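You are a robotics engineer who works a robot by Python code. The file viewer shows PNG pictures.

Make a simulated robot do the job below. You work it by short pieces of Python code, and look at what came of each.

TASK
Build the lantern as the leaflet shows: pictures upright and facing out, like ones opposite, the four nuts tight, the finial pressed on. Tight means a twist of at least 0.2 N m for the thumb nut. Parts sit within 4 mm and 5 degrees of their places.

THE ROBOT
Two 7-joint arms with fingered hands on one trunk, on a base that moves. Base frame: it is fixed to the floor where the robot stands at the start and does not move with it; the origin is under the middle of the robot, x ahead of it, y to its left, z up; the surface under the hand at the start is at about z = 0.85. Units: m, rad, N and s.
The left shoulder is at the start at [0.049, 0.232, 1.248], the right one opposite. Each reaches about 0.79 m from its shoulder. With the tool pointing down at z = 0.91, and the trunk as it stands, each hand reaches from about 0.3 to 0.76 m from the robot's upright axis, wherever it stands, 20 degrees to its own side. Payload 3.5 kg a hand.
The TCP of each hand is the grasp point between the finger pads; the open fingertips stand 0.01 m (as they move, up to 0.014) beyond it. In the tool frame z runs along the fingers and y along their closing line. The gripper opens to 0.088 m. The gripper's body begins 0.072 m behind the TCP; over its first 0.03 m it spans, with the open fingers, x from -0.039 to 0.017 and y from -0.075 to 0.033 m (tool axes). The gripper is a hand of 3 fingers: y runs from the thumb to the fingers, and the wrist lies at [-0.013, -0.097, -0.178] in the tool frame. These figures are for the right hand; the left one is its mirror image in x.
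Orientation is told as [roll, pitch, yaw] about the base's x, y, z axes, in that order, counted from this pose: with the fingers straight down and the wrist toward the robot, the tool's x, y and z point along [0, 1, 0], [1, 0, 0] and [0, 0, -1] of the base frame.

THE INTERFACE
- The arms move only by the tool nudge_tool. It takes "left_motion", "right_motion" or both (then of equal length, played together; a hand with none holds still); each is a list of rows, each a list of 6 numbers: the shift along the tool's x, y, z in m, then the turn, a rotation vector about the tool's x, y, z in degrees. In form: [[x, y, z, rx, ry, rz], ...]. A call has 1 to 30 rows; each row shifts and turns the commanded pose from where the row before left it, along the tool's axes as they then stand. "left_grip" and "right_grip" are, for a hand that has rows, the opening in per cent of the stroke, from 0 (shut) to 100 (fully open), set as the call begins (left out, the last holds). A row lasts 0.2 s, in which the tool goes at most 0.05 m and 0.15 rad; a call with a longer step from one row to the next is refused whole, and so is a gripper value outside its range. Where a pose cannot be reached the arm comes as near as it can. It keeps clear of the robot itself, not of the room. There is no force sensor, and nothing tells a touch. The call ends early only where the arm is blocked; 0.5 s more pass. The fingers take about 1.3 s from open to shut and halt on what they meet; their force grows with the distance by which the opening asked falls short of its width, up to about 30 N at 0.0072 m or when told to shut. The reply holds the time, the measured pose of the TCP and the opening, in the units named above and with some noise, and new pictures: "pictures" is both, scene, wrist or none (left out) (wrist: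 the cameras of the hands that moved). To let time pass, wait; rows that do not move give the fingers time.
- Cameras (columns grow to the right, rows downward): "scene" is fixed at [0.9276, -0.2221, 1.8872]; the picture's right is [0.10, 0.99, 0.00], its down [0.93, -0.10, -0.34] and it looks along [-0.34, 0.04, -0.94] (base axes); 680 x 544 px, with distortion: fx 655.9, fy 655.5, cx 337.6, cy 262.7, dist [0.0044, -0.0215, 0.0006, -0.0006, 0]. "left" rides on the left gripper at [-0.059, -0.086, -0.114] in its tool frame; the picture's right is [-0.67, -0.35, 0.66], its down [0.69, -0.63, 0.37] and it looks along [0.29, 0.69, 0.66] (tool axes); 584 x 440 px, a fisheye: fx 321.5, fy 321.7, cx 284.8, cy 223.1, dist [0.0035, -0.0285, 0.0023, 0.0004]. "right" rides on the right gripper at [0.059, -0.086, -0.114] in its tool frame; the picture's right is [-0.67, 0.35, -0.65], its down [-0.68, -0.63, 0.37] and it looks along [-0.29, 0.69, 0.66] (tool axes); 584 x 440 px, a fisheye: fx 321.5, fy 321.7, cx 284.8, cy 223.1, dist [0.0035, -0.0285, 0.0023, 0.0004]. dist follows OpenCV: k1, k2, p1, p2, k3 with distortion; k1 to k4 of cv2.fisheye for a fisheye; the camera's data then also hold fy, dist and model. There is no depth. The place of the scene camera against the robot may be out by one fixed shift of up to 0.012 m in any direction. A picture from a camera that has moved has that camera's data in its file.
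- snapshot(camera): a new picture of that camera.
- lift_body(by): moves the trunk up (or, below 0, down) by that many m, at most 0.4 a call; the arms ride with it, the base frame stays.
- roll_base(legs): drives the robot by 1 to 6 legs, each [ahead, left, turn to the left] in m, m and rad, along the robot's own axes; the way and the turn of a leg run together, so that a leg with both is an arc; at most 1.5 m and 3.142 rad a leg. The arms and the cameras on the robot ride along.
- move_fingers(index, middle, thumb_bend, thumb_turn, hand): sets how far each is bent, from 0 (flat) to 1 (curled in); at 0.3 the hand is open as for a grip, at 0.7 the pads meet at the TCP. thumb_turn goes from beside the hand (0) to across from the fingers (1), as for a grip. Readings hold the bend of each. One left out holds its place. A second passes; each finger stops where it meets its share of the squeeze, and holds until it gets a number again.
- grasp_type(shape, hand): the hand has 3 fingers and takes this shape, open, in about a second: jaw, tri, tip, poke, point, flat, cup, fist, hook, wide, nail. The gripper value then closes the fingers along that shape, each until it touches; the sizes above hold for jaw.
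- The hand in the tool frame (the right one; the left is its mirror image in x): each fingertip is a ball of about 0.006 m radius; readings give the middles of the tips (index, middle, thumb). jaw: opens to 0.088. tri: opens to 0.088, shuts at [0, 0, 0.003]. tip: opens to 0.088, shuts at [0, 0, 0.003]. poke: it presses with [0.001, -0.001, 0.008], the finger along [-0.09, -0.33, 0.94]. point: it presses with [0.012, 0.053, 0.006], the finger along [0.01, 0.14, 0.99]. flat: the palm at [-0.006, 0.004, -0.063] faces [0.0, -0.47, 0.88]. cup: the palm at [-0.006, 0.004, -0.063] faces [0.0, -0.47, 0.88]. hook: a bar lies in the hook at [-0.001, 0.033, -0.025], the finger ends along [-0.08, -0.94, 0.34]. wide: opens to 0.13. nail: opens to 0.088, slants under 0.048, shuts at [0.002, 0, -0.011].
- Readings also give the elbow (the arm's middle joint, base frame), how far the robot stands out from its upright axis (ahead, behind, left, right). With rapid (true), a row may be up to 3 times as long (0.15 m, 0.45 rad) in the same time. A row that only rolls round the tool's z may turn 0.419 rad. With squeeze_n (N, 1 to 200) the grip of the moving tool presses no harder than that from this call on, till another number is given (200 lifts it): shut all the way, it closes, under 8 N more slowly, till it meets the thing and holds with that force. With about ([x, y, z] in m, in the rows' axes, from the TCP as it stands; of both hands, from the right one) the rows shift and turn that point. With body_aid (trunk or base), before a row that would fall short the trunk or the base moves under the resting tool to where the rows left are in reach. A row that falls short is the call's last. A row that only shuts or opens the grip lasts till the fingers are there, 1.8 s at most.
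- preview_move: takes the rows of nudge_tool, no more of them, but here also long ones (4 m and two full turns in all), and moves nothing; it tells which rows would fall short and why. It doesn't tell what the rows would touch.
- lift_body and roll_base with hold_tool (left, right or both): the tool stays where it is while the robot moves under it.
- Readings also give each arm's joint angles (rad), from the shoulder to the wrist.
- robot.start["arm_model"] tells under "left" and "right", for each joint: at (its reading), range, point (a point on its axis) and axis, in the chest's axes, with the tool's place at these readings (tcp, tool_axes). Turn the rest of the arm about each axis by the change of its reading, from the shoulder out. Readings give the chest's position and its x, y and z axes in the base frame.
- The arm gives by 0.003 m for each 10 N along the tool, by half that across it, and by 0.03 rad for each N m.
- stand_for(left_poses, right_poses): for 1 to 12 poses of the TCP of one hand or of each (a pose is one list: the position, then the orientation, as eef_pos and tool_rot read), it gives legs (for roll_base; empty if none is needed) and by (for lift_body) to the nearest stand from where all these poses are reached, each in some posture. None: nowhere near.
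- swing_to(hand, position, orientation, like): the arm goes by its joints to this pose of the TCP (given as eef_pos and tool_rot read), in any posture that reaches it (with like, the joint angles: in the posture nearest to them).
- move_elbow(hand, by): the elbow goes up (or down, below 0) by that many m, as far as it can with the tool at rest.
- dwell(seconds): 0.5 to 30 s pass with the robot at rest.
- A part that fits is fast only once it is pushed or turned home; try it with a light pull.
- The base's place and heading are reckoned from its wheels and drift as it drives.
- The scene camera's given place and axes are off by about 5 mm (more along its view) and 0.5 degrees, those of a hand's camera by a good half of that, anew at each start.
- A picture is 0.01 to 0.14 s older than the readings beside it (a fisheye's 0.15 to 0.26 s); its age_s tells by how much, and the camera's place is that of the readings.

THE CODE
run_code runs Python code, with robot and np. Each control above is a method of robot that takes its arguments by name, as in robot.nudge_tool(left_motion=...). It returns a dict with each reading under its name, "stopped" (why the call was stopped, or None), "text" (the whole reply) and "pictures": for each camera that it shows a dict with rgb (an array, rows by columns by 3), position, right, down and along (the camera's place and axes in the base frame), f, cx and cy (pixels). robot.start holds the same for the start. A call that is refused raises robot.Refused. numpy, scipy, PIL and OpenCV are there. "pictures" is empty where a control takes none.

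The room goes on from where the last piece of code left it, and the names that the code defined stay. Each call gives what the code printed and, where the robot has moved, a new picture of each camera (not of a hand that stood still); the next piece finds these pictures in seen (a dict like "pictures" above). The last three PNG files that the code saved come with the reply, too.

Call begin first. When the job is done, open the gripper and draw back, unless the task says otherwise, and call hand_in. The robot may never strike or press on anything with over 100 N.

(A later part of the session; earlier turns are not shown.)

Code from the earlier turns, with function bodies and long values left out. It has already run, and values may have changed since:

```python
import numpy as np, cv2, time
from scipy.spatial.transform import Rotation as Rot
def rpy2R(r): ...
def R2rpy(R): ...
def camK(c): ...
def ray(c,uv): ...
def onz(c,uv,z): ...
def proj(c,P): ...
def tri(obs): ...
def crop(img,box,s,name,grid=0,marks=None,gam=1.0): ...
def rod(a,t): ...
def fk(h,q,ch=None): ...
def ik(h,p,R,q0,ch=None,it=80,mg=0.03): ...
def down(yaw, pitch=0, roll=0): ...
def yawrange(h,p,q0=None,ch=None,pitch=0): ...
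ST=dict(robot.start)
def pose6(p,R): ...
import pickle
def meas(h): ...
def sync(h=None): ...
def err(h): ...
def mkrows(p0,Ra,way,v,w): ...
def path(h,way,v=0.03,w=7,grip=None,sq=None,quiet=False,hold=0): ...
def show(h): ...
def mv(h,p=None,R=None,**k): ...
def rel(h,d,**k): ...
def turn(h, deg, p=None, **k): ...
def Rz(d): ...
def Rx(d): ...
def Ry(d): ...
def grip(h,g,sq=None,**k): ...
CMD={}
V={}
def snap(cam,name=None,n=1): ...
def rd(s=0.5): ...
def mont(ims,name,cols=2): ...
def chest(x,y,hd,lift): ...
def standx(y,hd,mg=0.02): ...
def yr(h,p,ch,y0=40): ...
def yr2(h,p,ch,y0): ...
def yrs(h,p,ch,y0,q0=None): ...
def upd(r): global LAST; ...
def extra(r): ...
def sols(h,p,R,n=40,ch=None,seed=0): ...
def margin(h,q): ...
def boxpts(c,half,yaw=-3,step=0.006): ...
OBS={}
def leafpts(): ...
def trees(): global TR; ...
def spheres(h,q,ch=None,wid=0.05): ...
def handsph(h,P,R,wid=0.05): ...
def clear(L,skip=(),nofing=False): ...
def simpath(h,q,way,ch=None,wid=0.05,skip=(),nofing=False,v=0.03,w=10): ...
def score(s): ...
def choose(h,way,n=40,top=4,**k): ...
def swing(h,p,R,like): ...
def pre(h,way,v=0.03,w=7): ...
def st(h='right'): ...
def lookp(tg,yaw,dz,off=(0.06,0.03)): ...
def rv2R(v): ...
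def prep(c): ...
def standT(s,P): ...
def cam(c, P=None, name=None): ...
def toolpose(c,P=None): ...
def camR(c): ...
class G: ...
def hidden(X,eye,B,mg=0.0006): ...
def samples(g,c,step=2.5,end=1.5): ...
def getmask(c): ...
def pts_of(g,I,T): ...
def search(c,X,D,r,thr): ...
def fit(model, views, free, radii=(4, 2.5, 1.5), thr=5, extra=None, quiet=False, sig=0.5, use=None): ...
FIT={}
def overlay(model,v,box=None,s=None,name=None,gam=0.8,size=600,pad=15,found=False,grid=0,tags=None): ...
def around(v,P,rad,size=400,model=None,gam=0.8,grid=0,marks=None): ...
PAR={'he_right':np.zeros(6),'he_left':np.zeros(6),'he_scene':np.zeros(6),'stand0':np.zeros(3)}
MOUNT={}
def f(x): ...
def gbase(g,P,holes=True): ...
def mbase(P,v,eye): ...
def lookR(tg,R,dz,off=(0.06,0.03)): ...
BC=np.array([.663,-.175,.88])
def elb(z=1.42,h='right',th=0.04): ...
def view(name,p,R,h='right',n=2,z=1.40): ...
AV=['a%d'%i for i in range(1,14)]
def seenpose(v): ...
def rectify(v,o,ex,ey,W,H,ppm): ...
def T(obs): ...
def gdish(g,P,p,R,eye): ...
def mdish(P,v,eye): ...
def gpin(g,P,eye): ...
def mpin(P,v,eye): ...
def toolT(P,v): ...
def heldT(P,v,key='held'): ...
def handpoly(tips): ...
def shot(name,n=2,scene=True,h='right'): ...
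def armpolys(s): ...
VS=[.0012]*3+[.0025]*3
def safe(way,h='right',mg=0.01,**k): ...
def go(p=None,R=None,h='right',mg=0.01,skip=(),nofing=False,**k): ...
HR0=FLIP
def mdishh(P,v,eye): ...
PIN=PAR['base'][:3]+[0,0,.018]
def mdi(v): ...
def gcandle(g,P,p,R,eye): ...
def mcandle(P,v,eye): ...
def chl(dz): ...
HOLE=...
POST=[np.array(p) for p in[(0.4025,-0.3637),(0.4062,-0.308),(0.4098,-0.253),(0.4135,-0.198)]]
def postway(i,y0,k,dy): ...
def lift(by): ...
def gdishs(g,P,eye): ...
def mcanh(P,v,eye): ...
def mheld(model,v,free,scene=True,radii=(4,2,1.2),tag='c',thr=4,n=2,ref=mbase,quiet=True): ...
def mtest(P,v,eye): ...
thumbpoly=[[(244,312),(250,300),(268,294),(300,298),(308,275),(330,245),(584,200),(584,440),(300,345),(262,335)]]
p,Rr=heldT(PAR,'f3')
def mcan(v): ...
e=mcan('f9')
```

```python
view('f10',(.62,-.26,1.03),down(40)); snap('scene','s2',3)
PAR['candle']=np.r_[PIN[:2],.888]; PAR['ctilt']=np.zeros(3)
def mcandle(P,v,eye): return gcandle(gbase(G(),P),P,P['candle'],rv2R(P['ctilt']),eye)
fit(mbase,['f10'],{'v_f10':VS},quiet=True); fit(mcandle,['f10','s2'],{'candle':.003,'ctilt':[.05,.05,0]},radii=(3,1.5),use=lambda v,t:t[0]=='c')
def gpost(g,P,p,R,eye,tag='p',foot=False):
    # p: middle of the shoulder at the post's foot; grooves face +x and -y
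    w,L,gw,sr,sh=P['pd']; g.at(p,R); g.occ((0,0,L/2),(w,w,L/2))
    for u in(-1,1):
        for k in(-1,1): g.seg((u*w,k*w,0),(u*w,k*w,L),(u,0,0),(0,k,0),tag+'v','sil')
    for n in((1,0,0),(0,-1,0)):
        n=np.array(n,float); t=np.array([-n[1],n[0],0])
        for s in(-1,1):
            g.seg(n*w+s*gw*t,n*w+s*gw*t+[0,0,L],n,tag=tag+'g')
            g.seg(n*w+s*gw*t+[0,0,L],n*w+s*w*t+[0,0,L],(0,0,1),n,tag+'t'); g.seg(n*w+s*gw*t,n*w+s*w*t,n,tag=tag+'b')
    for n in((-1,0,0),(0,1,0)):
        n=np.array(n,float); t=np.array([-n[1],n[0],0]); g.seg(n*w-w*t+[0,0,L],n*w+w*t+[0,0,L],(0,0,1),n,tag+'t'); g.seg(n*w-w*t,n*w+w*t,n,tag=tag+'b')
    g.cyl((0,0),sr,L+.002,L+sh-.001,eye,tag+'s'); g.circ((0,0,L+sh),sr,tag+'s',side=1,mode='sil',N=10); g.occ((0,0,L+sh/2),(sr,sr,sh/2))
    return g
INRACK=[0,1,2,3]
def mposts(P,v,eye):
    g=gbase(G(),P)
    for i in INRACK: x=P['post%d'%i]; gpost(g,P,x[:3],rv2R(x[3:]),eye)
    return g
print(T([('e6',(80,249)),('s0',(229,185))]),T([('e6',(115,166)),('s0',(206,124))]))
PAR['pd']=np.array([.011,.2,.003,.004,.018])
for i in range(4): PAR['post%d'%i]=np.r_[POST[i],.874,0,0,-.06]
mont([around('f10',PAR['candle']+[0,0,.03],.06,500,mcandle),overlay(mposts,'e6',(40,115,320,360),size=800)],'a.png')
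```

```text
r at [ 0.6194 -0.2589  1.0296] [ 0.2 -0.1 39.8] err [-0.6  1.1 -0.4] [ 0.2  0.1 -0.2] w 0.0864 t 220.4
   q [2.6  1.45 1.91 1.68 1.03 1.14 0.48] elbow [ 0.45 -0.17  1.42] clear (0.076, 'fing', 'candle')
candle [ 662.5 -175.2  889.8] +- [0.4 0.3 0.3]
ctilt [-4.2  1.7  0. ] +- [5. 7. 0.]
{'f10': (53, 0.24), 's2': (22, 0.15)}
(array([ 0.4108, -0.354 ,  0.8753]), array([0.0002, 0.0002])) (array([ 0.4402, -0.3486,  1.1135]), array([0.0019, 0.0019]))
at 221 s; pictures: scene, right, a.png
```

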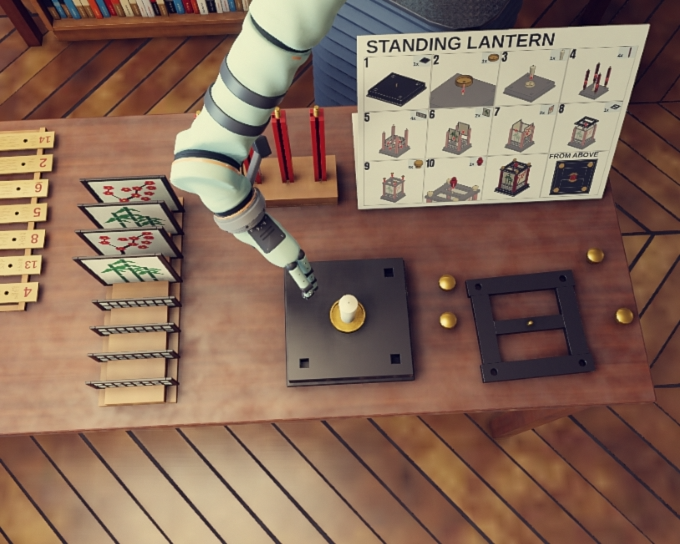

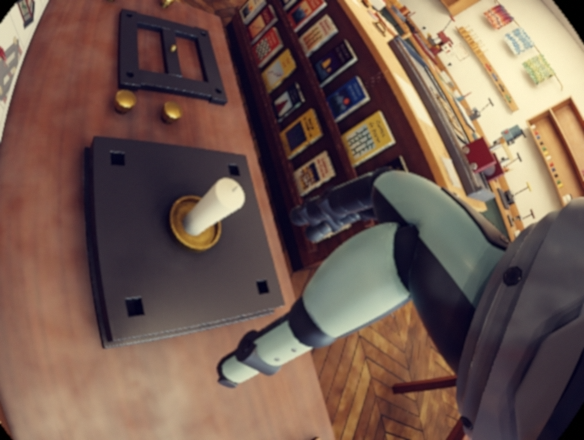

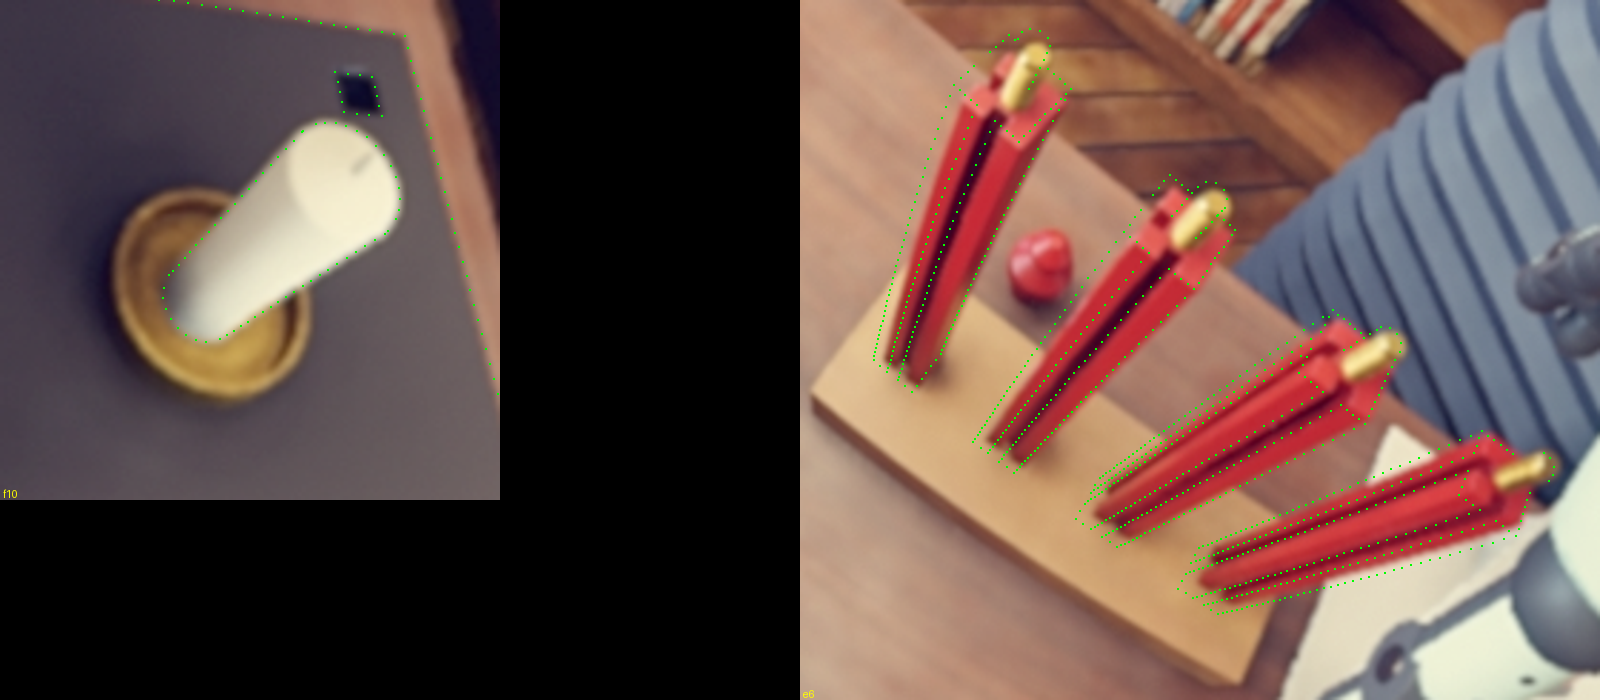

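```python
PAR['pd']=np.array([.010,.196,.0027,.0037,.017])
for i in range(4): PAR['post%d'%i]=np.r_[POST[i]+[-.001,.0],.877,0,0,-.06]
V['e6'].pop('polys',None)
vs=['e4','e5','e6','a8','s0']
for v in('e4','e5','e6'): PAR['v_'+v]=np.zeros(6)
fr={'post%d'%i:[.003,.003,.003,.02,.02,.04] for i in range(4)}; fr.update({'v_'+k:VS for k in vs[:-1]})
fit(mposts,vs,fr,radii=(4,3),use=lambda v,t:t in('pv','ps','hole','rim'),quiet=True)
fr['pd']=[.001,.004,.001,.001,.002]; fr['he_scene']=[.005]*3+[.005]*3
fit(mposts,vs,fr,radii=(2,1.5,1))
mont([overlay(mposts,'e6',(40,115,320,360),size=750),overlay(mposts,'s0',(185,95,345,200),size=750)],'a.png')
```

```text
post0 [ 403.7 -363.8  881.9   -1.5    7.5  -34.3] +- [0.4 0.3 0.5 1.3 2.1 7.6]
post1 [ 405.9 -308.4  882.5    1.5    6.9  -46.7] +- [0.4 0.2 0.5 1.2 2.  7. ]
post2 [ 407.6 -253.3  881.6    1.4    7.   -42. ] +- [0.4 0.2 0.5 1.2 2.  7.5]
post3 [ 409.7 -197.9  881.4    2.6    5.2  -56.8] +- [0.4 0.2 0.5 1.4 2.1 8.6]
v_e4 [-0.3 -0.3 -1.1 -1.8 -1.1  1.1] 
v_e5 [ 0.7 -1.8  0.8 -0.6 -0.   0.5] 
v_e6 [-0.2 -1.3  0.2 -3.8 -0.5  2.9] 
v_a8 [-0.2 -0.3 -0.1  1.8 -1.5 -1.3] 
pd [  9.8 192.    2.4   3.9  17.6] +- [0.  0.4 0.  0.1 0.1]
he_scene [  7.5   1.9  -0.6  -3.8  -4.2 -13.6] +- [1.5 2.1 1.  2.  1.4 0.8]
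{'e4': (313, 0.28), 'e5': (792, 0.23), 'e6': (976, 0.22), 'a8': (809, 0.25), 's0': (652, 0.13)}
at 221 s; pictures: a.png
```

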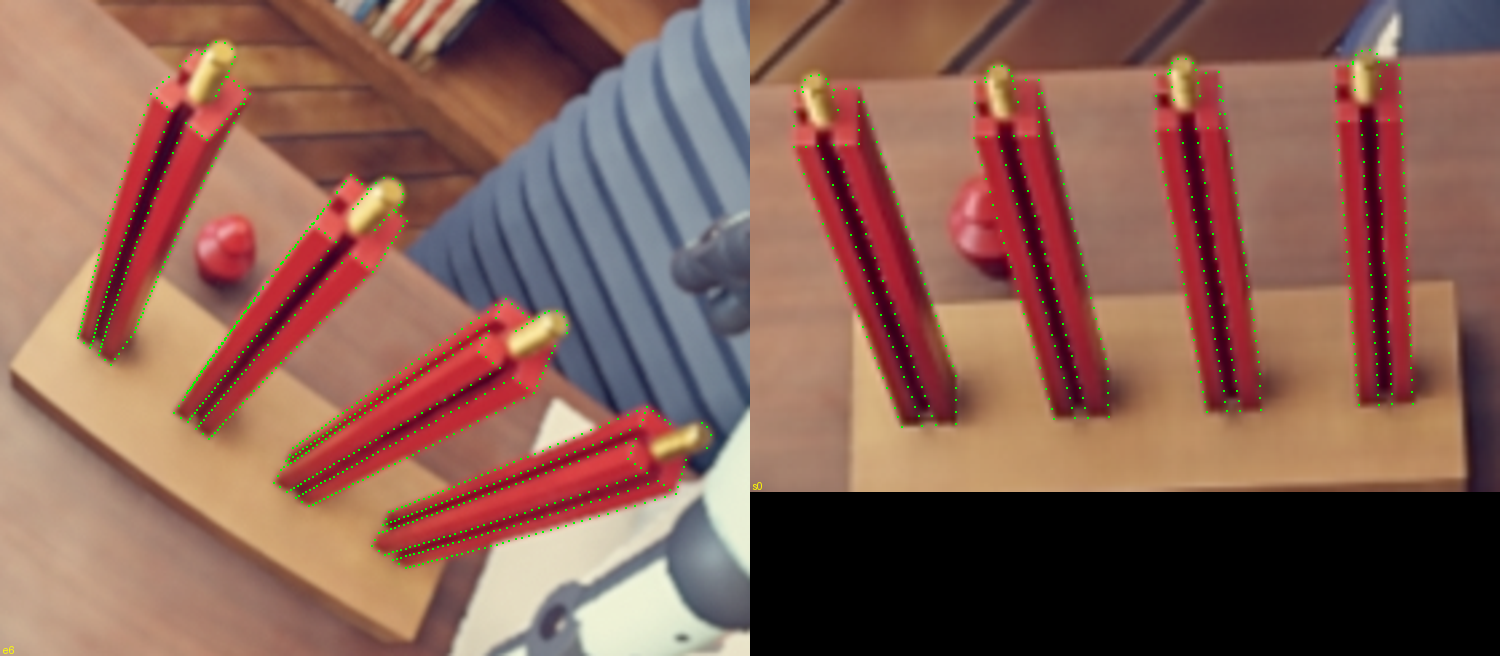

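```python
for i in range(4): PAR['post%d'%i][3:5]=0
vs=AV+['b0','c3','c4','e4','e5','e6','e2','s0']
PAR['f_right']=np.zeros(3); PAR['f_scene']=np.zeros(3)
fr={'post%d'%i:[.003,.003,.003,0,0,.04] for i in range(4)}; fr.update({'v_'+k:[.0008]*3+[.0018]*3 for k in vs[:-1]})
fr.update({'pd':[.001,.004,.001,.001,.002],'he_scene':.05,'he_right':.05,'base':[.01,.01,.01,.05],'bd':[.003,.002,.004],'f_right':[.003,1.,1.],'f_scene':[.003,0,0]})
def ex(P): return np.r_[P['he_right']/np.array([.003,.003,.005,.005,.005,.005]),P['he_scene']/np.array([.008,.008,.012,.009,.009,.009])]
t0=time.time(); fit(mposts,vs,fr,radii=(2,1.5,1),extra=ex); print(time.time()-t0)
```

```text
post0 [ 404.5 -361.7  882.7    0.     0.   -49.3] +- [0.6 0.5 0.8 0.  0.  7.6]
post1 [ 406.7 -306.8  882.8    0.     0.   -58.9] +- [0.5 0.4 0.8 0.  0.  6.7]
post2 [ 408.8 -251.9  882.3    0.     0.   -52.7] +- [0.5 0.4 0.8 0.  0.  6.8]
post3 [ 411.2 -196.9  882.3    0.     0.   -62.9] +- [0.5 0.4 0.8 0.  0.  6.8]
v_a1 [ 0.4  0.9  0.1  0.7 -0.8  1. ] 
v_a2 [-0.1 -0.3  0.  -0.9 -0.2  0.1] 
v_a3 [-0.9 -0.7 -0.2  0.1  0.6  0.2] 
v_a4 [ 0.3  0.4 -0.   0.8 -0.8  0. ] 
v_a5 [ 0.1  0.1 -0.9 -0.6 -0.  -0.2] 
v_a6 [ 0.2 -0.7  0.3 -0.5  0.4  0.5] 
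v_a7 [ 1.   0.   0.9 -1.4 -1.6 -0.3] 
v_a8 [-0.1  0.5 -0.4  0.1 -0.7 -1.8] 
v_a9 [-1.1  0.4  0.1 -0.   0.7  1. ] 
v_a10 [ 0.3 -0.3  0.6 -0.7 -0.9  1.1] 
v_a11 [-0.5 -0.2  0.9  1.3 -1.8 -0.8] 
v_a12 [-1.  -0.8 -0.4  0.1  1.2 -0.9] 
v_a13 [ 0.7 -0.2 -0.1 -0.2 -1.5 -0.6] 
v_b0 [ 0.3  1.1 -1.4 -0.2 -0.2 -0.4] 
v_c3 [-0.2 -0.7  0.1 -0.4 -0.8  0.3] 
v_c4 [-0.1  0.6 -0.5  0.5  0.1  0.7] 
v_e4 [-0.5  0.6 -0.9 -0.1 -1.   0.2] 
v_e5 [ 0.7 -0.6  0.6 -1.   0.  -0.7] 
v_e6 [-0.1 -0.7  0.1 -1.1 -1.6  1.1] 
v_e2 [ 0.3 -0.2  1.  -0.3 -1.1  0.3] 
pd [  9.6 190.4   2.4   3.8  17.5] +- [0.  0.4 0.  0.1 0.1]
he_scene [ 7.6 -0.5  2.8 -6.3 -4.  -9. ] +- [1.3 2.2 3.4 2.1 1.3 1.6]
he_right [-1.6 -1.  -6.5 -1.3 -1.9  0.9] +- [0.6 0.4 0.7 1.7 1.4 1.2]
base [ 662.6 -175.5  885.4  -43.6] +- [0.2 0.2 0.8 1.6]
bd [70.   7.1 94.9] +- [0.1 0.  0.2]
f_right [ -1.1 313.1 694.7] +- [  1.2 505.  524.1]
f_scene [0.2 0.  0. ] +- [2.8 0.  0. ]
{'a1': (172, 0.21), 'a2': (196, 0.28), 'a3': (265, 0.23), 'a4': (173, 0.27), 'a5': (201, 0.23), 'a6': (320, 0.21), 'a7': (594, 0.18), 'a8': (805, 0.22), 'a9': (297, 0.25), 'a10': (249, 0.26), 'a11': (183, 0.34), 'a12': (203, 0.23), 'a13': (202, 0.17), 'b0': (208, 0.25), 'c3': (88, 0.25), 'c4': (65, 0.27), 'e4': (320, 0.26), 'e5': (792, 0.2), 'e6': (985, 0.2), 'e2': (139, 0.31), 's0': (648, 0.12)}
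21.199480056762695
at 221 s; pictures: none, as the robot has not moved
```

```python
pickle.dump((PAR,MOUNT),open('par.pkl','wb'))
PAR['pd']=np.array([.0098,.190,.0024,.0039,.0176])
def setbase():
    global HOLE,BY,PIN
    b=PAR['base']; Rb=rv2R([0,0,b[3]]); BY=np.degrees(b[3]); PIN=b[:3]+[0,0,.018]
    HOLE={k:b[:3]+Rb@np.array([.07*u,.07*w,0]) for k,(u,w) in {'--':(-1,-1),'-+':(-1,1),'+-':(1,-1),'++':(1,1)}.items()}
setbase()
for i in range(4): OBS['post%d'%(i+1)]=np.r_[boxpts(np.r_[PAR['post%d'%i][:2],.978],(.01,.01,.095)),boxpts(np.r_[PAR['post%d'%i][:2],1.08],(.004,.004,.01))]
trees()
def locate(v,model,scene=False,radii=(4,2,1.2),use=None):
    shot(v,2,scene=scene); fit(model,[v],{'v_'+v:VS},radii=radii,quiet=True,use=use); p,R=seenpose(v)
    print(v,'seen-cmd',((p-CMD['right'][0])*1000).round(1),np.degrees(Rot.from_matrix(R@CMD['right'][1].T).as_rotvec()).round(2),'fit',len(FIT[v][1]),np.median(np.abs(FIT[v][1])).round(2)); return p,R
def overpost(i,yaw,v):
    R=down(yaw); x=PAR['post%d'%i]; tg=np.r_[x[:2],1.055]-R@np.array([-.001,-.002,0])
    go(tg+[0,0,.10],R,grip=55); elb(1.47); sk=('post%d'%(i+1),)
    go(tg+[0,0,.045],R,skip=sk); p,_=locate(v+'a',mposts); d=p-CMD['right'][0]
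    go(tg-d,R,skip=sk,v=.008,mg=.004); p,_=locate(v+'b',mposts); print('off',((p-tg)*1000).round(1)); return tg,p
lift(.05); go((.56,-.22,1.15),down(110)); go((.50,-.2,1.16),down(177.5))
tg,p=overpost(3,177.5,'p3')
around('p3b',np.r_[PAR['post3'][:2],1.03],.09,600,mposts).save('a.png')
```

```text
lift None {} [-0.0018, 0.0361, 1.2829]
r at [ 0.5609 -0.22    1.1511] [  0.   -0.1 110. ] err [0.9 0.  1.1] [0.1 0.  0. ] w 0.0864 t 224.4
   q [ 2.52  1.3   1.99  1.54  0.12  1.78 -0.27] elbow [ 0.44 -0.14  1.5 ] clear (0.134, 'fing', 'post4')
r at [ 0.4987 -0.1984  1.1611] [  0.4   0.1 177.3] err [-1.3  1.6  1.1] [-0.4 -0.1 -0.2] w 0.0864 t 227.0
   q [ 2.65  1.1   2.18  1.81 -0.48  1.56 -0.75] elbow [ 0.41 -0.1   1.54] clear (0.079, 'fing', 'post4')
r at [ 0.4106 -0.1966  1.1568] [  0.4   0.1 177.2] err [1.5 1.2 1.8] [-0.4 -0.1 -0.3] w 0.0494 t 228.8
   q [ 2.66  0.93  2.02  2.18 -0.3   1.29 -0.83] elbow [ 0.38 -0.06  1.56] clear (0.063, 'thumb', 'post4')
r at [ 0.4098 -0.197   1.1022] [  0.4   0.1 177.2] err [0.7 0.8 2.2] [-0.4 -0.1 -0.3] w 0.0493 t 229.8
   q [ 2.55  1.06  2.14  2.18 -0.22  1.09 -0.74] elbow [ 0.42 -0.08  1.53] clear (0.019, 'thumb', 'post4')
p3a seen-cmd [-0.2  0.7  3.1] [-0.37 -0.23 -0.3 ] fit 852 0.23
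r at [ 0.4097 -0.1981  1.053 ] [  0.2   0.1 177.1] err [0.3 0.5 1.1] [-0.2 -0.1 -0.4] w 0.0493 t 232.3
   q [ 2.42  1.19  2.28  2.14 -0.18  0.95 -0.67] elbow [ 0.45 -0.1   1.5 ] clear (0.011, 'thumb', 'post4')
p3b seen-cmd [-0.7  0.3  2.5] [-0.39 -0.28 -0.29] fit 911 0.27
off [-0.4 -0.4 -0.6]
at 233 s; pictures: scene, right, left, a.png
```

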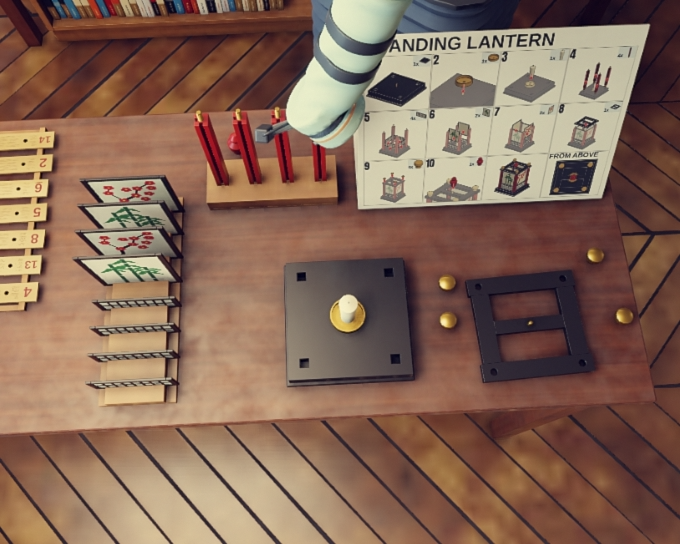

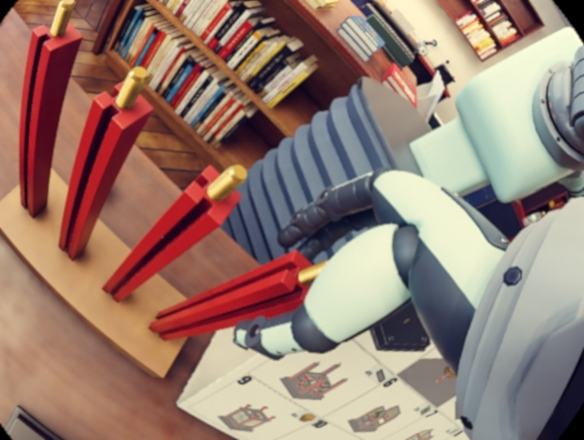

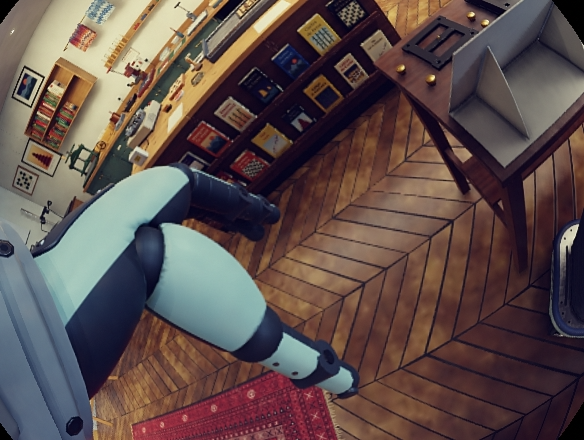

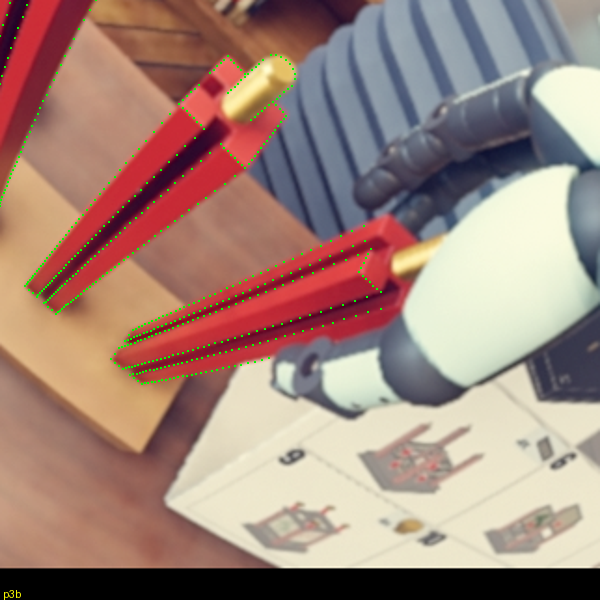

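```python
grip('right',0,sq=12); rd(1); print(ST['right_fingertips'],ST['right_bend']); shot('p3c',2,scene=False)
def setheld(v,p,R):
    global HR0
    tp,tR=seenpose(v); HR0=tR.T@R; PAR['held']=np.r_[tR.T@(p-tp),0,0,0]
x=PAR['post3']; setheld('p3b',x[:3],rv2R(x[3:])); print(PAR['held'])
INRACK.remove(3); del OBS['post4']; trees()
def mposth(P,v,eye):
    g=mposts(P,v,eye); p,R=heldT(P,v); return gpost(g,P,p,R,eye,tag='h')
rel('right',(0,0,.012),v=.003); shot('p3d',2,scene=False)
rel('right',(0,0,.04),v=.005); shot('p3e',3,scene=True); print(ST['right_fingertips'])
mont([crop(V[v],(90,220,340,400),2.6,None,gam=.8) for v in('p3c','p3d','p3e')]+[crop(V['p3es'],(270,110,370,210),4.6,None)],'a.png')
```

```text
r at [ 0.4096 -0.1981  1.0531] [  0.2   0.1 177.1] err [0.2 0.5 1.2] [-0.2 -0.1 -0.4] w 0.0102 t 234.7
[[0.0051, 0.0094, 0.0029], [-0.0083, 0.0096, 0.0028], [0.0, -0.0152, 0.0028]] [0.67, 0.66, 0.63, 1.0]
[-0.0026 -0.0015  0.1721  0.      0.      0.    ]
r at [ 0.4094 -0.1988  1.0644] [  0.3   0.1 176.9] err [ 0.  -0.2  0.5] [-0.3 -0.1 -0.6] w 0.0098 t 237.4
r at [ 0.4102 -0.1979  1.104 ] [  0.3   0.2 177. ] err [0.8 0.7 0.1] [-0.3 -0.2 -0.5] w 0.0092 t 239.7
[[0.0043, 0.009, 0.0029], [-0.0097, 0.0102, 0.0047], [0.0, -0.0152, 0.0028]]
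at 240 s; pictures: scene, right, a.png
```

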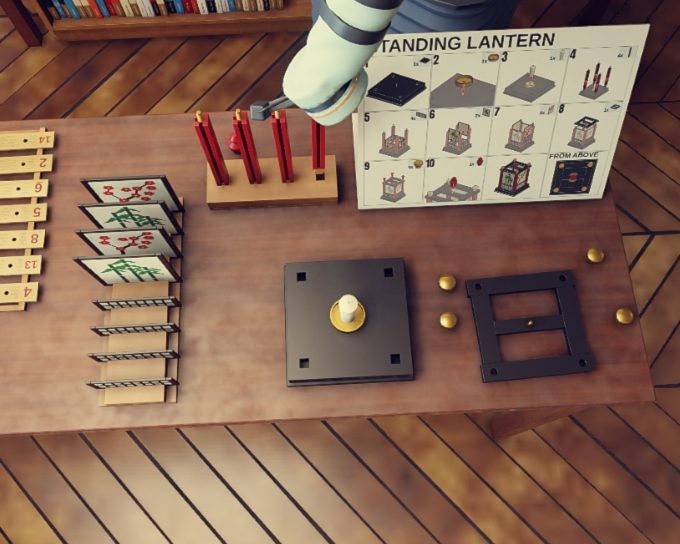

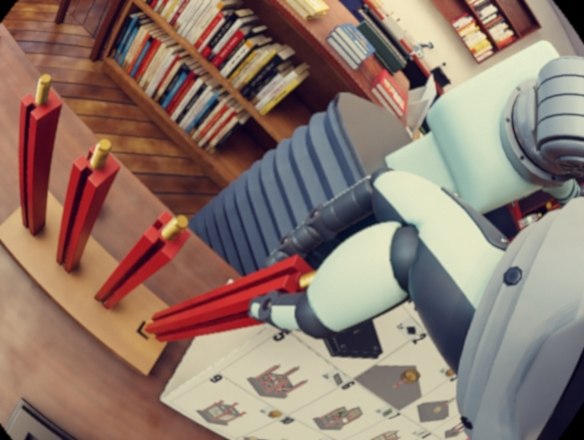

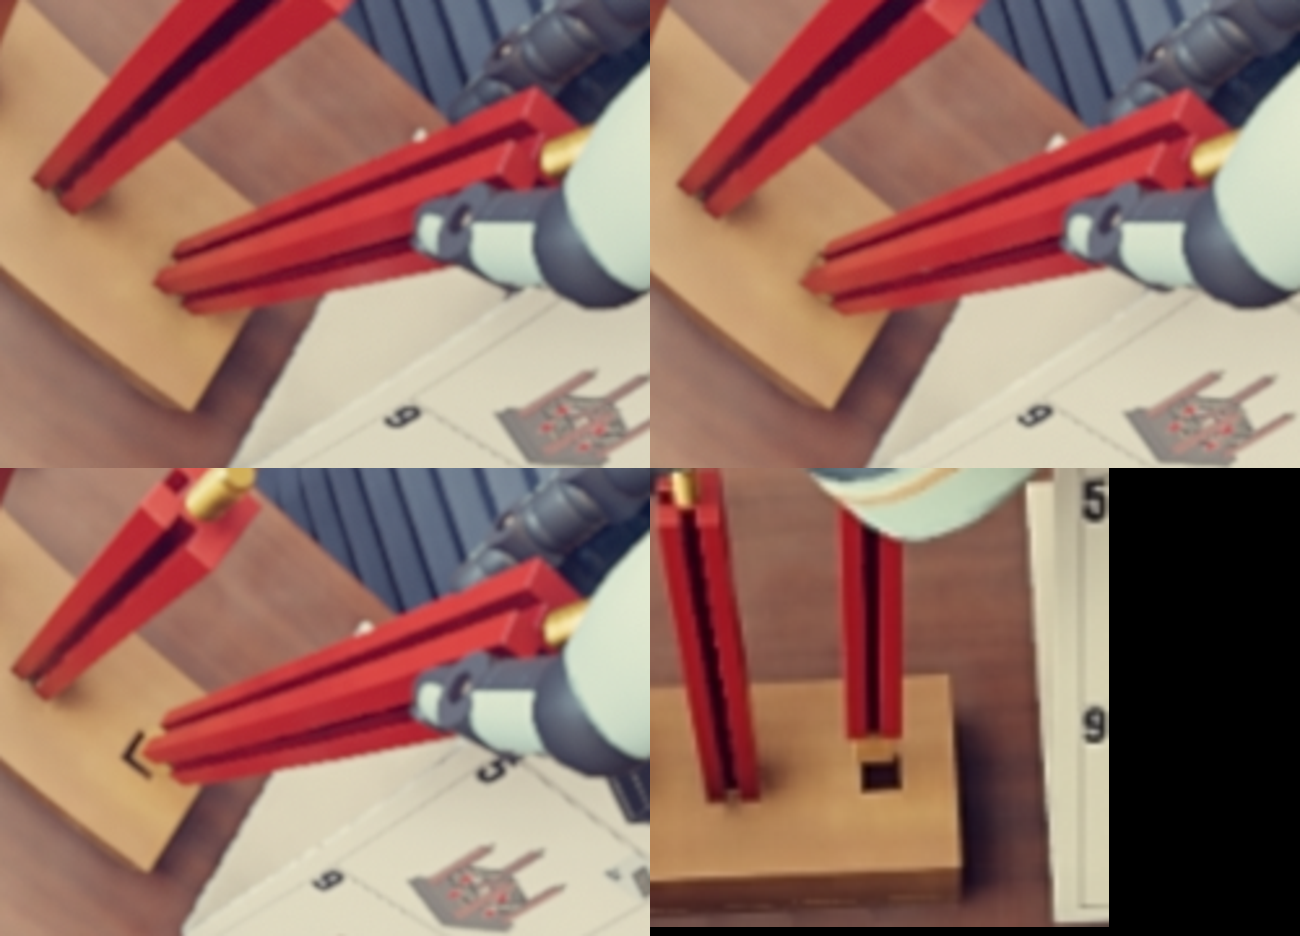

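```python
def gtenon(g,P,tag='h'):
    tw,tl=P['td']; g.occ((0,0,-tl/2),(tw,tw,tl/2))
    for u in(-1,1):
        for k in(-1,1): g.seg((u*tw,k*tw,-tl),(u*tw,k*tw,0),(u,0,0),(0,k,0),tag+'n','sil')
    for n in((1,0,0),(0,-1,0),(-1,0,0),(0,1,0)):
        n=np.array(n,float); t=np.array([-n[1],n[0],0]); g.seg(n*tw-tw*t-[0,0,tl],n*tw+tw*t-[0,0,tl],n,tag=tag+'n')
    return g
PAR['td']=np.array([.0066,.025]); PLACED={}
def mworld(P,v,eye):
    g=mposts(P,v,eye); g.at(PIN-[0,0,.018],np.eye(3)); g.occ((0,0,.04),(.015,.015,.04)); g.occ((0,0,.006),(.028,.028,.006))
    for k in PLACED: x=P['P'+k]; gpost(g,P,x[:3],rv2R([x[3],x[4],0])@Rz(PLACED[k])@rv2R([0,0,x[5]]),eye,tag='q')
    return g
def mposth(P,v,eye):
    g=mworld(P,v,eye); p,R=heldT(P,v); gpost(g,P,p,R,eye,tag='h'); return gtenon(g,P)
def tip(v):
    p,R=heldT(PAR,v); return p-R[:,2]*PAR['td'][1],R
def mpost(v,free=[.002,.002,.001,.01,.01,.03],radii=(3,2,1.2),scene=True,td=False):
    shot(v,2,scene=scene); fit(mposth,[v],{'v_'+v:VS},quiet=True,use=lambda v,t:t[:1]!='h')
    fr={'held':free}
    if td: fr['td']=[.001,.004]
    fit(mposth,[v]+[v+'s']*scene,fr,radii=radii,use=lambda v,t:t[:1]=='h',quiet=not td,thr=4)
    return tip(v)
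def rep(t,R,k,dy):
    Rw=Rz(BY+dy); a=np.degrees(Rot.from_matrix(R@Rw.T).as_rotvec()); print('tip off',((t-HOLE[k])*1000).round(1),'turn',a.round(2),'held',(PAR['held']*1000).round(1)); return t-HOLE[k],Rw@R.T
go((.41,-.198,1.18)); go((.52,-.2,1.19)); go((.62,-.16,1.19),down(130)); R=down(BY+90)
go(HOLE['++']+[0,0,.10]-R@PAR['held'][:3],R); elb(); go(HOLE['++']+[0,0,.04]-R@PAR['held'][:3],R,v=.015)
t,Rr=mpost('p3f',[.004,.004,.001,.03,.03,.05],(5,3,2,1.2),td=True); rep(t,Rr,'++',-90)
mont([around('p3f',t+[0,0,.1],.1,600,mposth),around('p3fs',t+[0,0,.03],.05,600,mposth)],'a.png')
```

```text
r at [ 0.4102 -0.197   1.1795] [  0.4   0.1 177.2] err [ 0.2  1.  -0.5] [-0.4 -0.1 -0.3] w 0.0092 t 241.4
   q [ 2.65  0.86  1.98  2.17 -0.3   1.38 -0.93] elbow [ 0.37 -0.05  1.57] clear (0.094, 'fing', 'leaf')
r at [ 0.5204 -0.1983  1.1923] [  0.2   0.1 177. ] err [0.4 1.7 2.3] [-0.2 -0.1 -0.5] w 0.0092 t 243.3
   q [ 2.51  1.01  2.14  1.71 -0.41  1.73 -0.98] elbow [ 0.42 -0.06  1.53] clear (0.126, 'fing', 'post3')
r at [ 0.6196 -0.161   1.1908] [  0.3   0.1 129.7] err [-0.4 -1.   0.8] [-0.3  0.1 -0.3] w 0.009 t 245.2
   q [ 2.25  1.16  2.22  1.26 -0.07  2.16 -0.53] elbow [ 0.47 -0.08  1.48] clear (9, '', '')
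r at [ 0.7337 -0.1077  1.1588] [ 0.2 -0.1 87.3] err [ 0.7 -0.7  1.3] [ 0.1  0.2 -0.2] w 0.009 t 247.1
   q [1.78 1.09 2.24 1.   0.74 2.12 0.19] elbow [ 0.5  -0.05  1.39] clear (9, '', '')
r at [ 0.7327 -0.1095  1.099 ] [ 0.1 -0.1 87.3] err [-0.3 -2.5  1.5] [ 0.1  0.1 -0.2] w 0.009 t 248.4
   q [1.59 1.04 2.27 1.   0.9  2.13 0.13] elbow [ 0.51 -0.04  1.35] clear (0.127, 'upper', 'leaf')
held [  2.3  -4.4 171.9  -2.5  30.1 -47.3] +- [ 0.2  0.3  0.8  4.3  3.2 13.9]
td [ 5.8 20.3] +- [0.3 1.9]
{'p3f': (255, 0.16), 'p3fs': (34, 0.17)}
tip off [-5.5 -4.  22.3] turn [0.4  1.37 1.63] held [  2.3  -4.4 171.9  -2.5  30.1 -47.3]
at 249 s; pictures: scene, right, a.png
```

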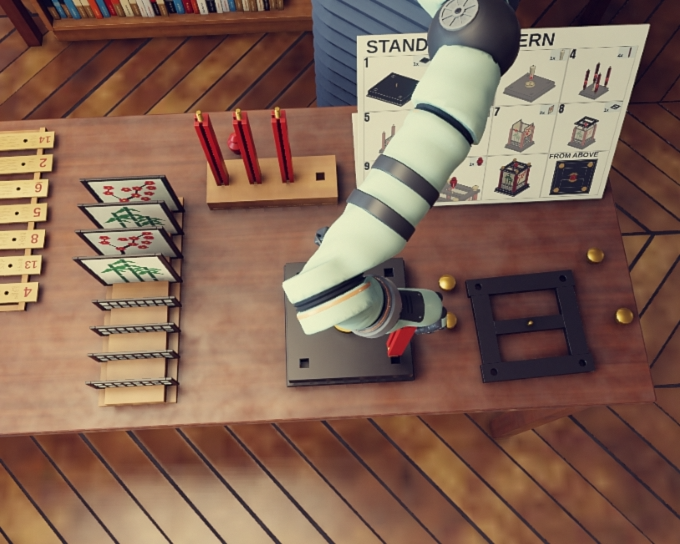

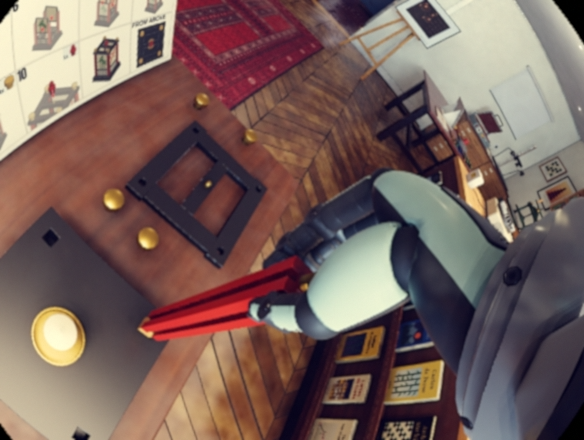

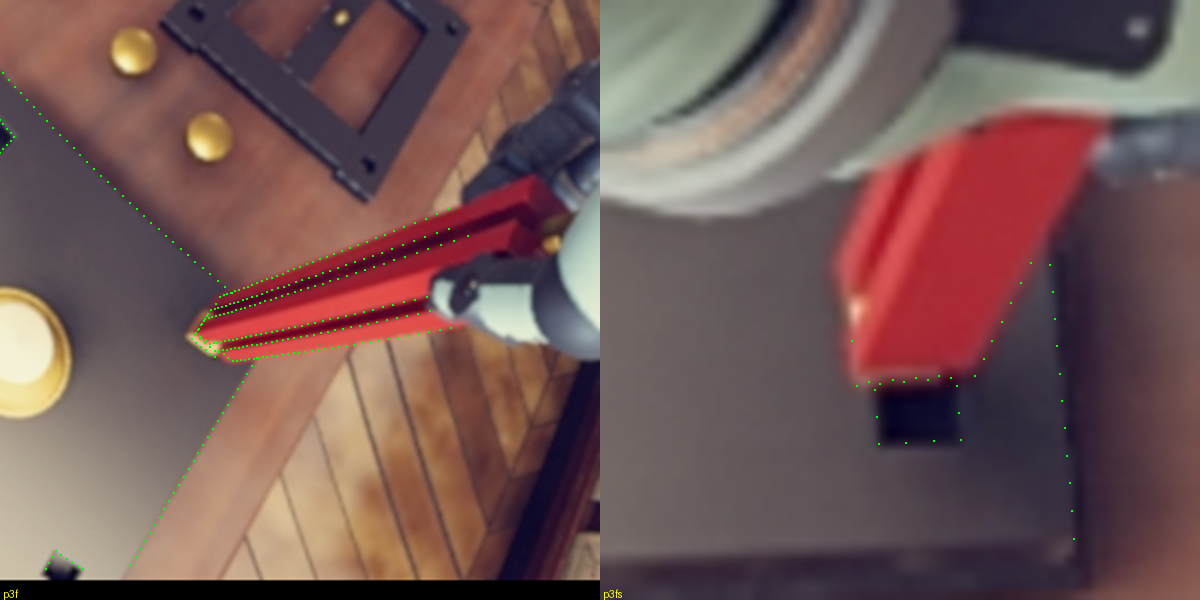

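```python
hk=PAR['held'].copy()
for v in('p3c','p3d','p3e'):
    PAR['held']=np.array([-.001,-.003,.172,0,0,0]); fit(mposth,[v],{'v_'+v:VS},quiet=True,use=lambda v,t:t[:1]!='h')
    fit(mposth,[v],{'held':[.003,.003,.0005,.02,.02,.05]},radii=(3,2,1.2),use=lambda v,t:t[:1]=='h' and t!='hn',quiet=True); print(v,PAR['held']*1000)
PAR['td']=np.array([.0066,.024]); V['p3es']['polys']=[[(0,0),(680,0),(680,130),(0,130)]]
fit(mposth,['p3e','p3es'],{'held':[.003,.003,.001,.02,.02,.05],'td':[.001,.004]},radii=(3,2,1.2),use=lambda v,t:t[:1]=='h')
t,_=tip('p3e'); ims=[around('p3es',t+[0,0,.02],.04,450,mposth),around('p3e',t+[0,0,.02],.04,450,mposth)]
PAR['held']=hk; ims.append(around('p3f',tip('p3f')[0],.04,450,mposth)); mont(ims,'a.png',3)
```

```text
p3c [ -3.2908  -1.9825 171.9685  -2.8104   2.2515 -39.7842]
p3d [ -3.3823  -2.7368 172.1187 -36.2596 -33.9117  -3.6771]
p3e [ -0.6032  -4.8766 172.0481   8.9248  16.1453 -32.9185]
held [ -0.3  -5.1 171.8  13.   23.3 -11.8] +- [ 0.2  0.2  0.7  4.2  3.1 10.9]
td [ 7.3 23.1] +- [0.4 1.5]
{'p3e': (230, 0.15), 'p3es': (140, 0.16)}
at 249 s; pictures: a.png
```

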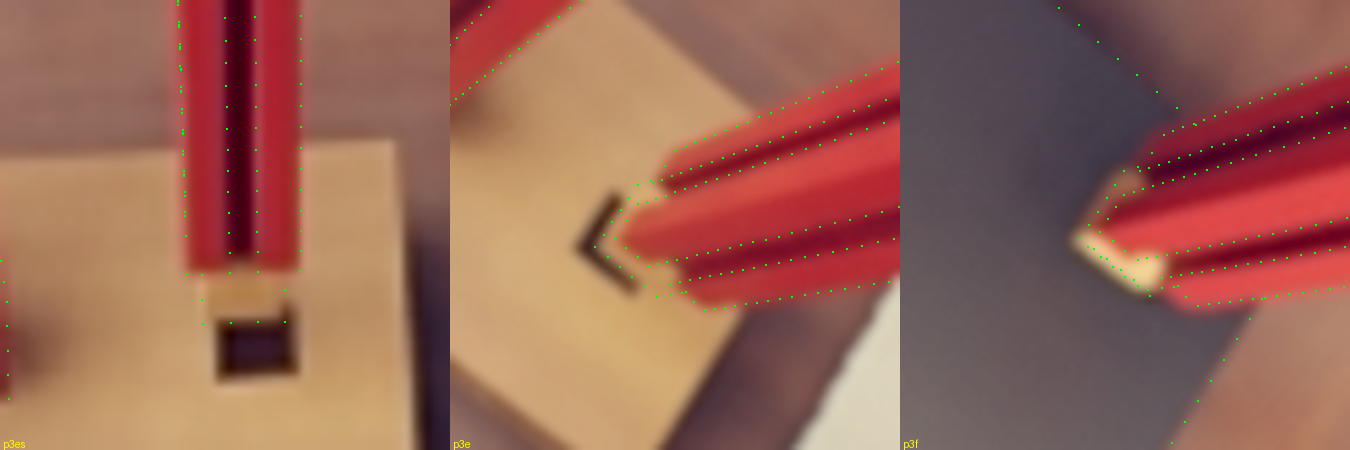

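```python
PAR['td']=np.array([.0068,.0225])
def heldT(P,v,key='held'):
    p,R=toolT(P,v); h=P[key]; Ro=rv2R(h[3:6])@HR0; return p+R@(h[:3]+Ro@HP0),R@Ro
def setheld(v,p,R,piv=(0,0,.003)):
    global HR0,HP0
    tp,tR=seenpose(v); HR0=tR.T@R; o=tR.T@(p-tp)
    # the pivot is the point of the thing's axis at the fingertips' depth
    ax=HR0[:,2]; s=(piv[2]-o[2])/ax[2]; g=o+s*ax; HP0=np.array([0,0,-s]); PAR['held']=np.r_[g,0,0,0]
x=PAR['post3']; setheld('p3b',x[:3],rv2R(x[3:])); print(PAR['held'],HP0); PAR['held'][:2]=[-.0025,-.003]; PAR['held'][3:]=[.005,.028,-.03]
def thumbmask(tips):
    c=cam(dict(V['b0'])); d=PAR['he_right']; M=MOUNT['right']; c.update(position=M[0]+M[1]@d[:3],Rc=M[1]@rv2R(d[3:])); t=proj(c,np.array(tips[2]))
    return [[(t[0]-13,t[1]+2),(t[0]-9,t[1]-10),(t[0]+10,t[1]-15),(302,t[1]-17),(309,272),(335,240),(390,218),(420,222),(584,200),(584,440),(440,440),(400,305),(320,345),(t[0]+20,t[1]+22),(t[0]-6,t[1]+13)]]
def mpost(v,free=[.0007,.0007,.0005,.02,.02,.03],radii=(3,2,1.2),scene=True,new=True,ref=None):
    if new: shot(v,2,scene=scene)
    V[v]['polys']=handpoly(V[v]['tips']); fit(mposth,[v],{'v_'+v:VS},quiet=True,use=lambda v,t:t[:1]!='h')
    V[v]['polys']=thumbmask(V[v]['tips'])
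    fit(mposth,[v]+[v+'s']*scene,{'held':free},radii=radii,use=lambda v,t:t[:1]=='h',quiet=True,thr=4)
    return tip(v)
t,Rr=mpost('p3f',new=False); e,dR=rep(t,Rr,'++',-90)
def correct(v,t,e,dR,dz,**k):
    # turn by dR about the point t of the held thing, and shift that point by -e (x, y) and dz
    tp,_=seenpose(v); p0,Ra=CMD['right']; return mv('right',p0+(dR-np.eye(3))@(tp-t)+[-e[0],-e[1],dz],dR@Ra,**k)
correct('p3f',t,e,dR,.008-e[2],v=.005,w=1)
t,Rr=mpost('p3g'); e,dR=rep(t,Rr,'++',-90)
mont([around('p3g',t+[0,0,.12],.1,600,mposth),around('p3gs',t+[0,0,.03],.04,600,mposth)],'a.png')
```

```text
[-0.0015 -0.0024  0.003   0.      0.      0.    ] [ 0.      0.     -0.1691]
tip off [-6.7 -5.4 19.6] turn [-0.48  2.06  2.06] held [ -2.8  -4.    3.5  13.4  41.6 -54.8]
Traceback (most recent call last):
  File "code56", line 24, in <module>
    correct('p3f',t,e,dR,.008-e[2],v=.005,w=1)
    ~~~~~~~^^^^^^^^^^^^^^^^^^^^^^^^^^^^^^^^^^^
TypeError: correct() got multiple values for argument 'v'
at 249 s; pictures: none, as the robot has not moved
```

```python
def correct(vn,t,e,dR,dz,**k):
    tp,_=seenpose(vn); p0,Ra=CMD['right']; return mv('right',p0+(dR-np.eye(3))@(tp-t)+[-e[0],-e[1],dz],dR@Ra,**k)
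correct('p3f',t,e,dR,.008-e[2],v=.005,w=1)
t,Rr=mpost('p3g'); e,dR=rep(t,Rr,'++',-90)
mont([around('p3g',t+[0,0,.12],.1,600,mposth),around('p3gs',t+[0,0,.03],.04,600,mposth)],'a.png')
```

```text
r at [ 0.7317 -0.1043  1.0879] [-1.9 -0.5 85. ] err [-1.2 -1.   1.9] [-0.1  0.1 -0.5] w 0.009 t 249.8
tip off [-2.3 -0.4  6.9] turn [-0.2   0.37 -0.27] held [ -2.9  -4.    3.6  15.2  45.9 -52.4]
at 250 s; pictures: scene, right, a.png
```

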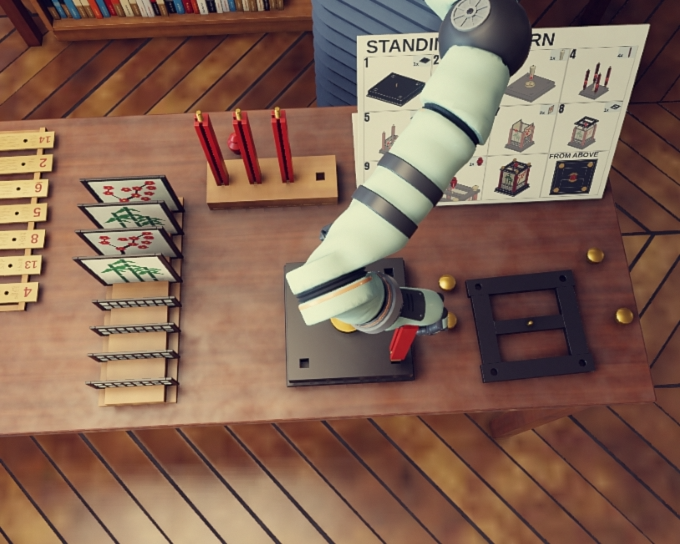

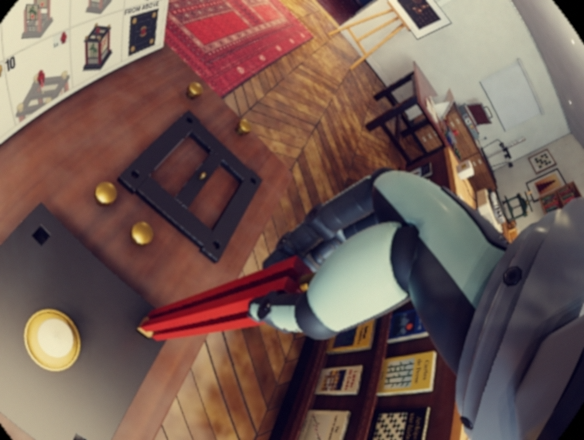

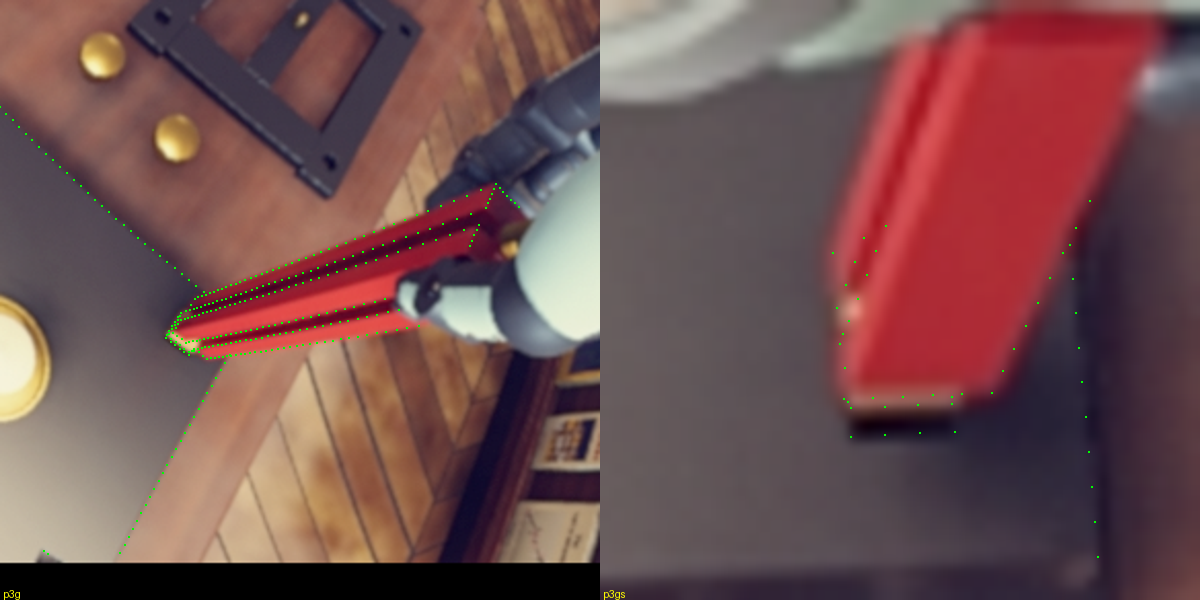

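```python
def mpost(v,free=[.0007,.0007,.0005,.02,.02,.03],radii=(3,2),scene=True,new=True):
    if new: shot(v,2,scene=scene)
    V[v]['polys']=handpoly(V[v]['tips']); fit(mposth,[v],{'v_'+v:VS},quiet=True,use=lambda v,t:t[:1]!='h')
    V[v]['polys']=thumbmask(V[v]['tips']); vs=[v]+[v+'s']*scene
    fit(mposth,vs,{'held':free},radii=radii,use=lambda v,t:t[:1]=='h',quiet=True,thr=4)
    fit(mposth,vs,{'held':free,'v_'+v:VS},radii=(1.2,),quiet=True,thr=4)
    return tip(v)
t,Rr=mpost('p3g',new=False); e,dR=rep(t,Rr,'++',-90)
correct('p3g',t,e,np.eye(3),.003-e[2],v=.003,w=1)
t,Rr=mpost('p3h'); e,dR=rep(t,Rr,'++',-90)
if np.abs(e[:2]).max()<.0009:
    correct('p3h',t,e,np.eye(3),-.005-e[2],v=.002,w=1); t,Rr=mpost('p3i'); e,dR=rep(t,Rr,'++',-90)
    mont([around(v,HOLE['++'],.03,450,mposth) for v in('p3h','p3hs','p3is')],'a.png',3)
```

```text
tip off [-2.3 -0.3  6.8] turn [-0.21  0.37 -0.33] held [ -2.9  -4.    3.7  15.5  46.3 -50.2]
r at [ 0.7356 -0.1046  1.0839] [-1.8 -0.5 85.3] err [ 0.4 -1.6  1.7] [-0.1  0.2 -0.1] w 0.0089 t 250.9
tip off [ 0.6 -1.4  3.4] turn [-0.3   0.56  1.12] held [ -3.3  -4.    3.7  18.   47.2 -74.1]
at 251 s; pictures: scene, right
```

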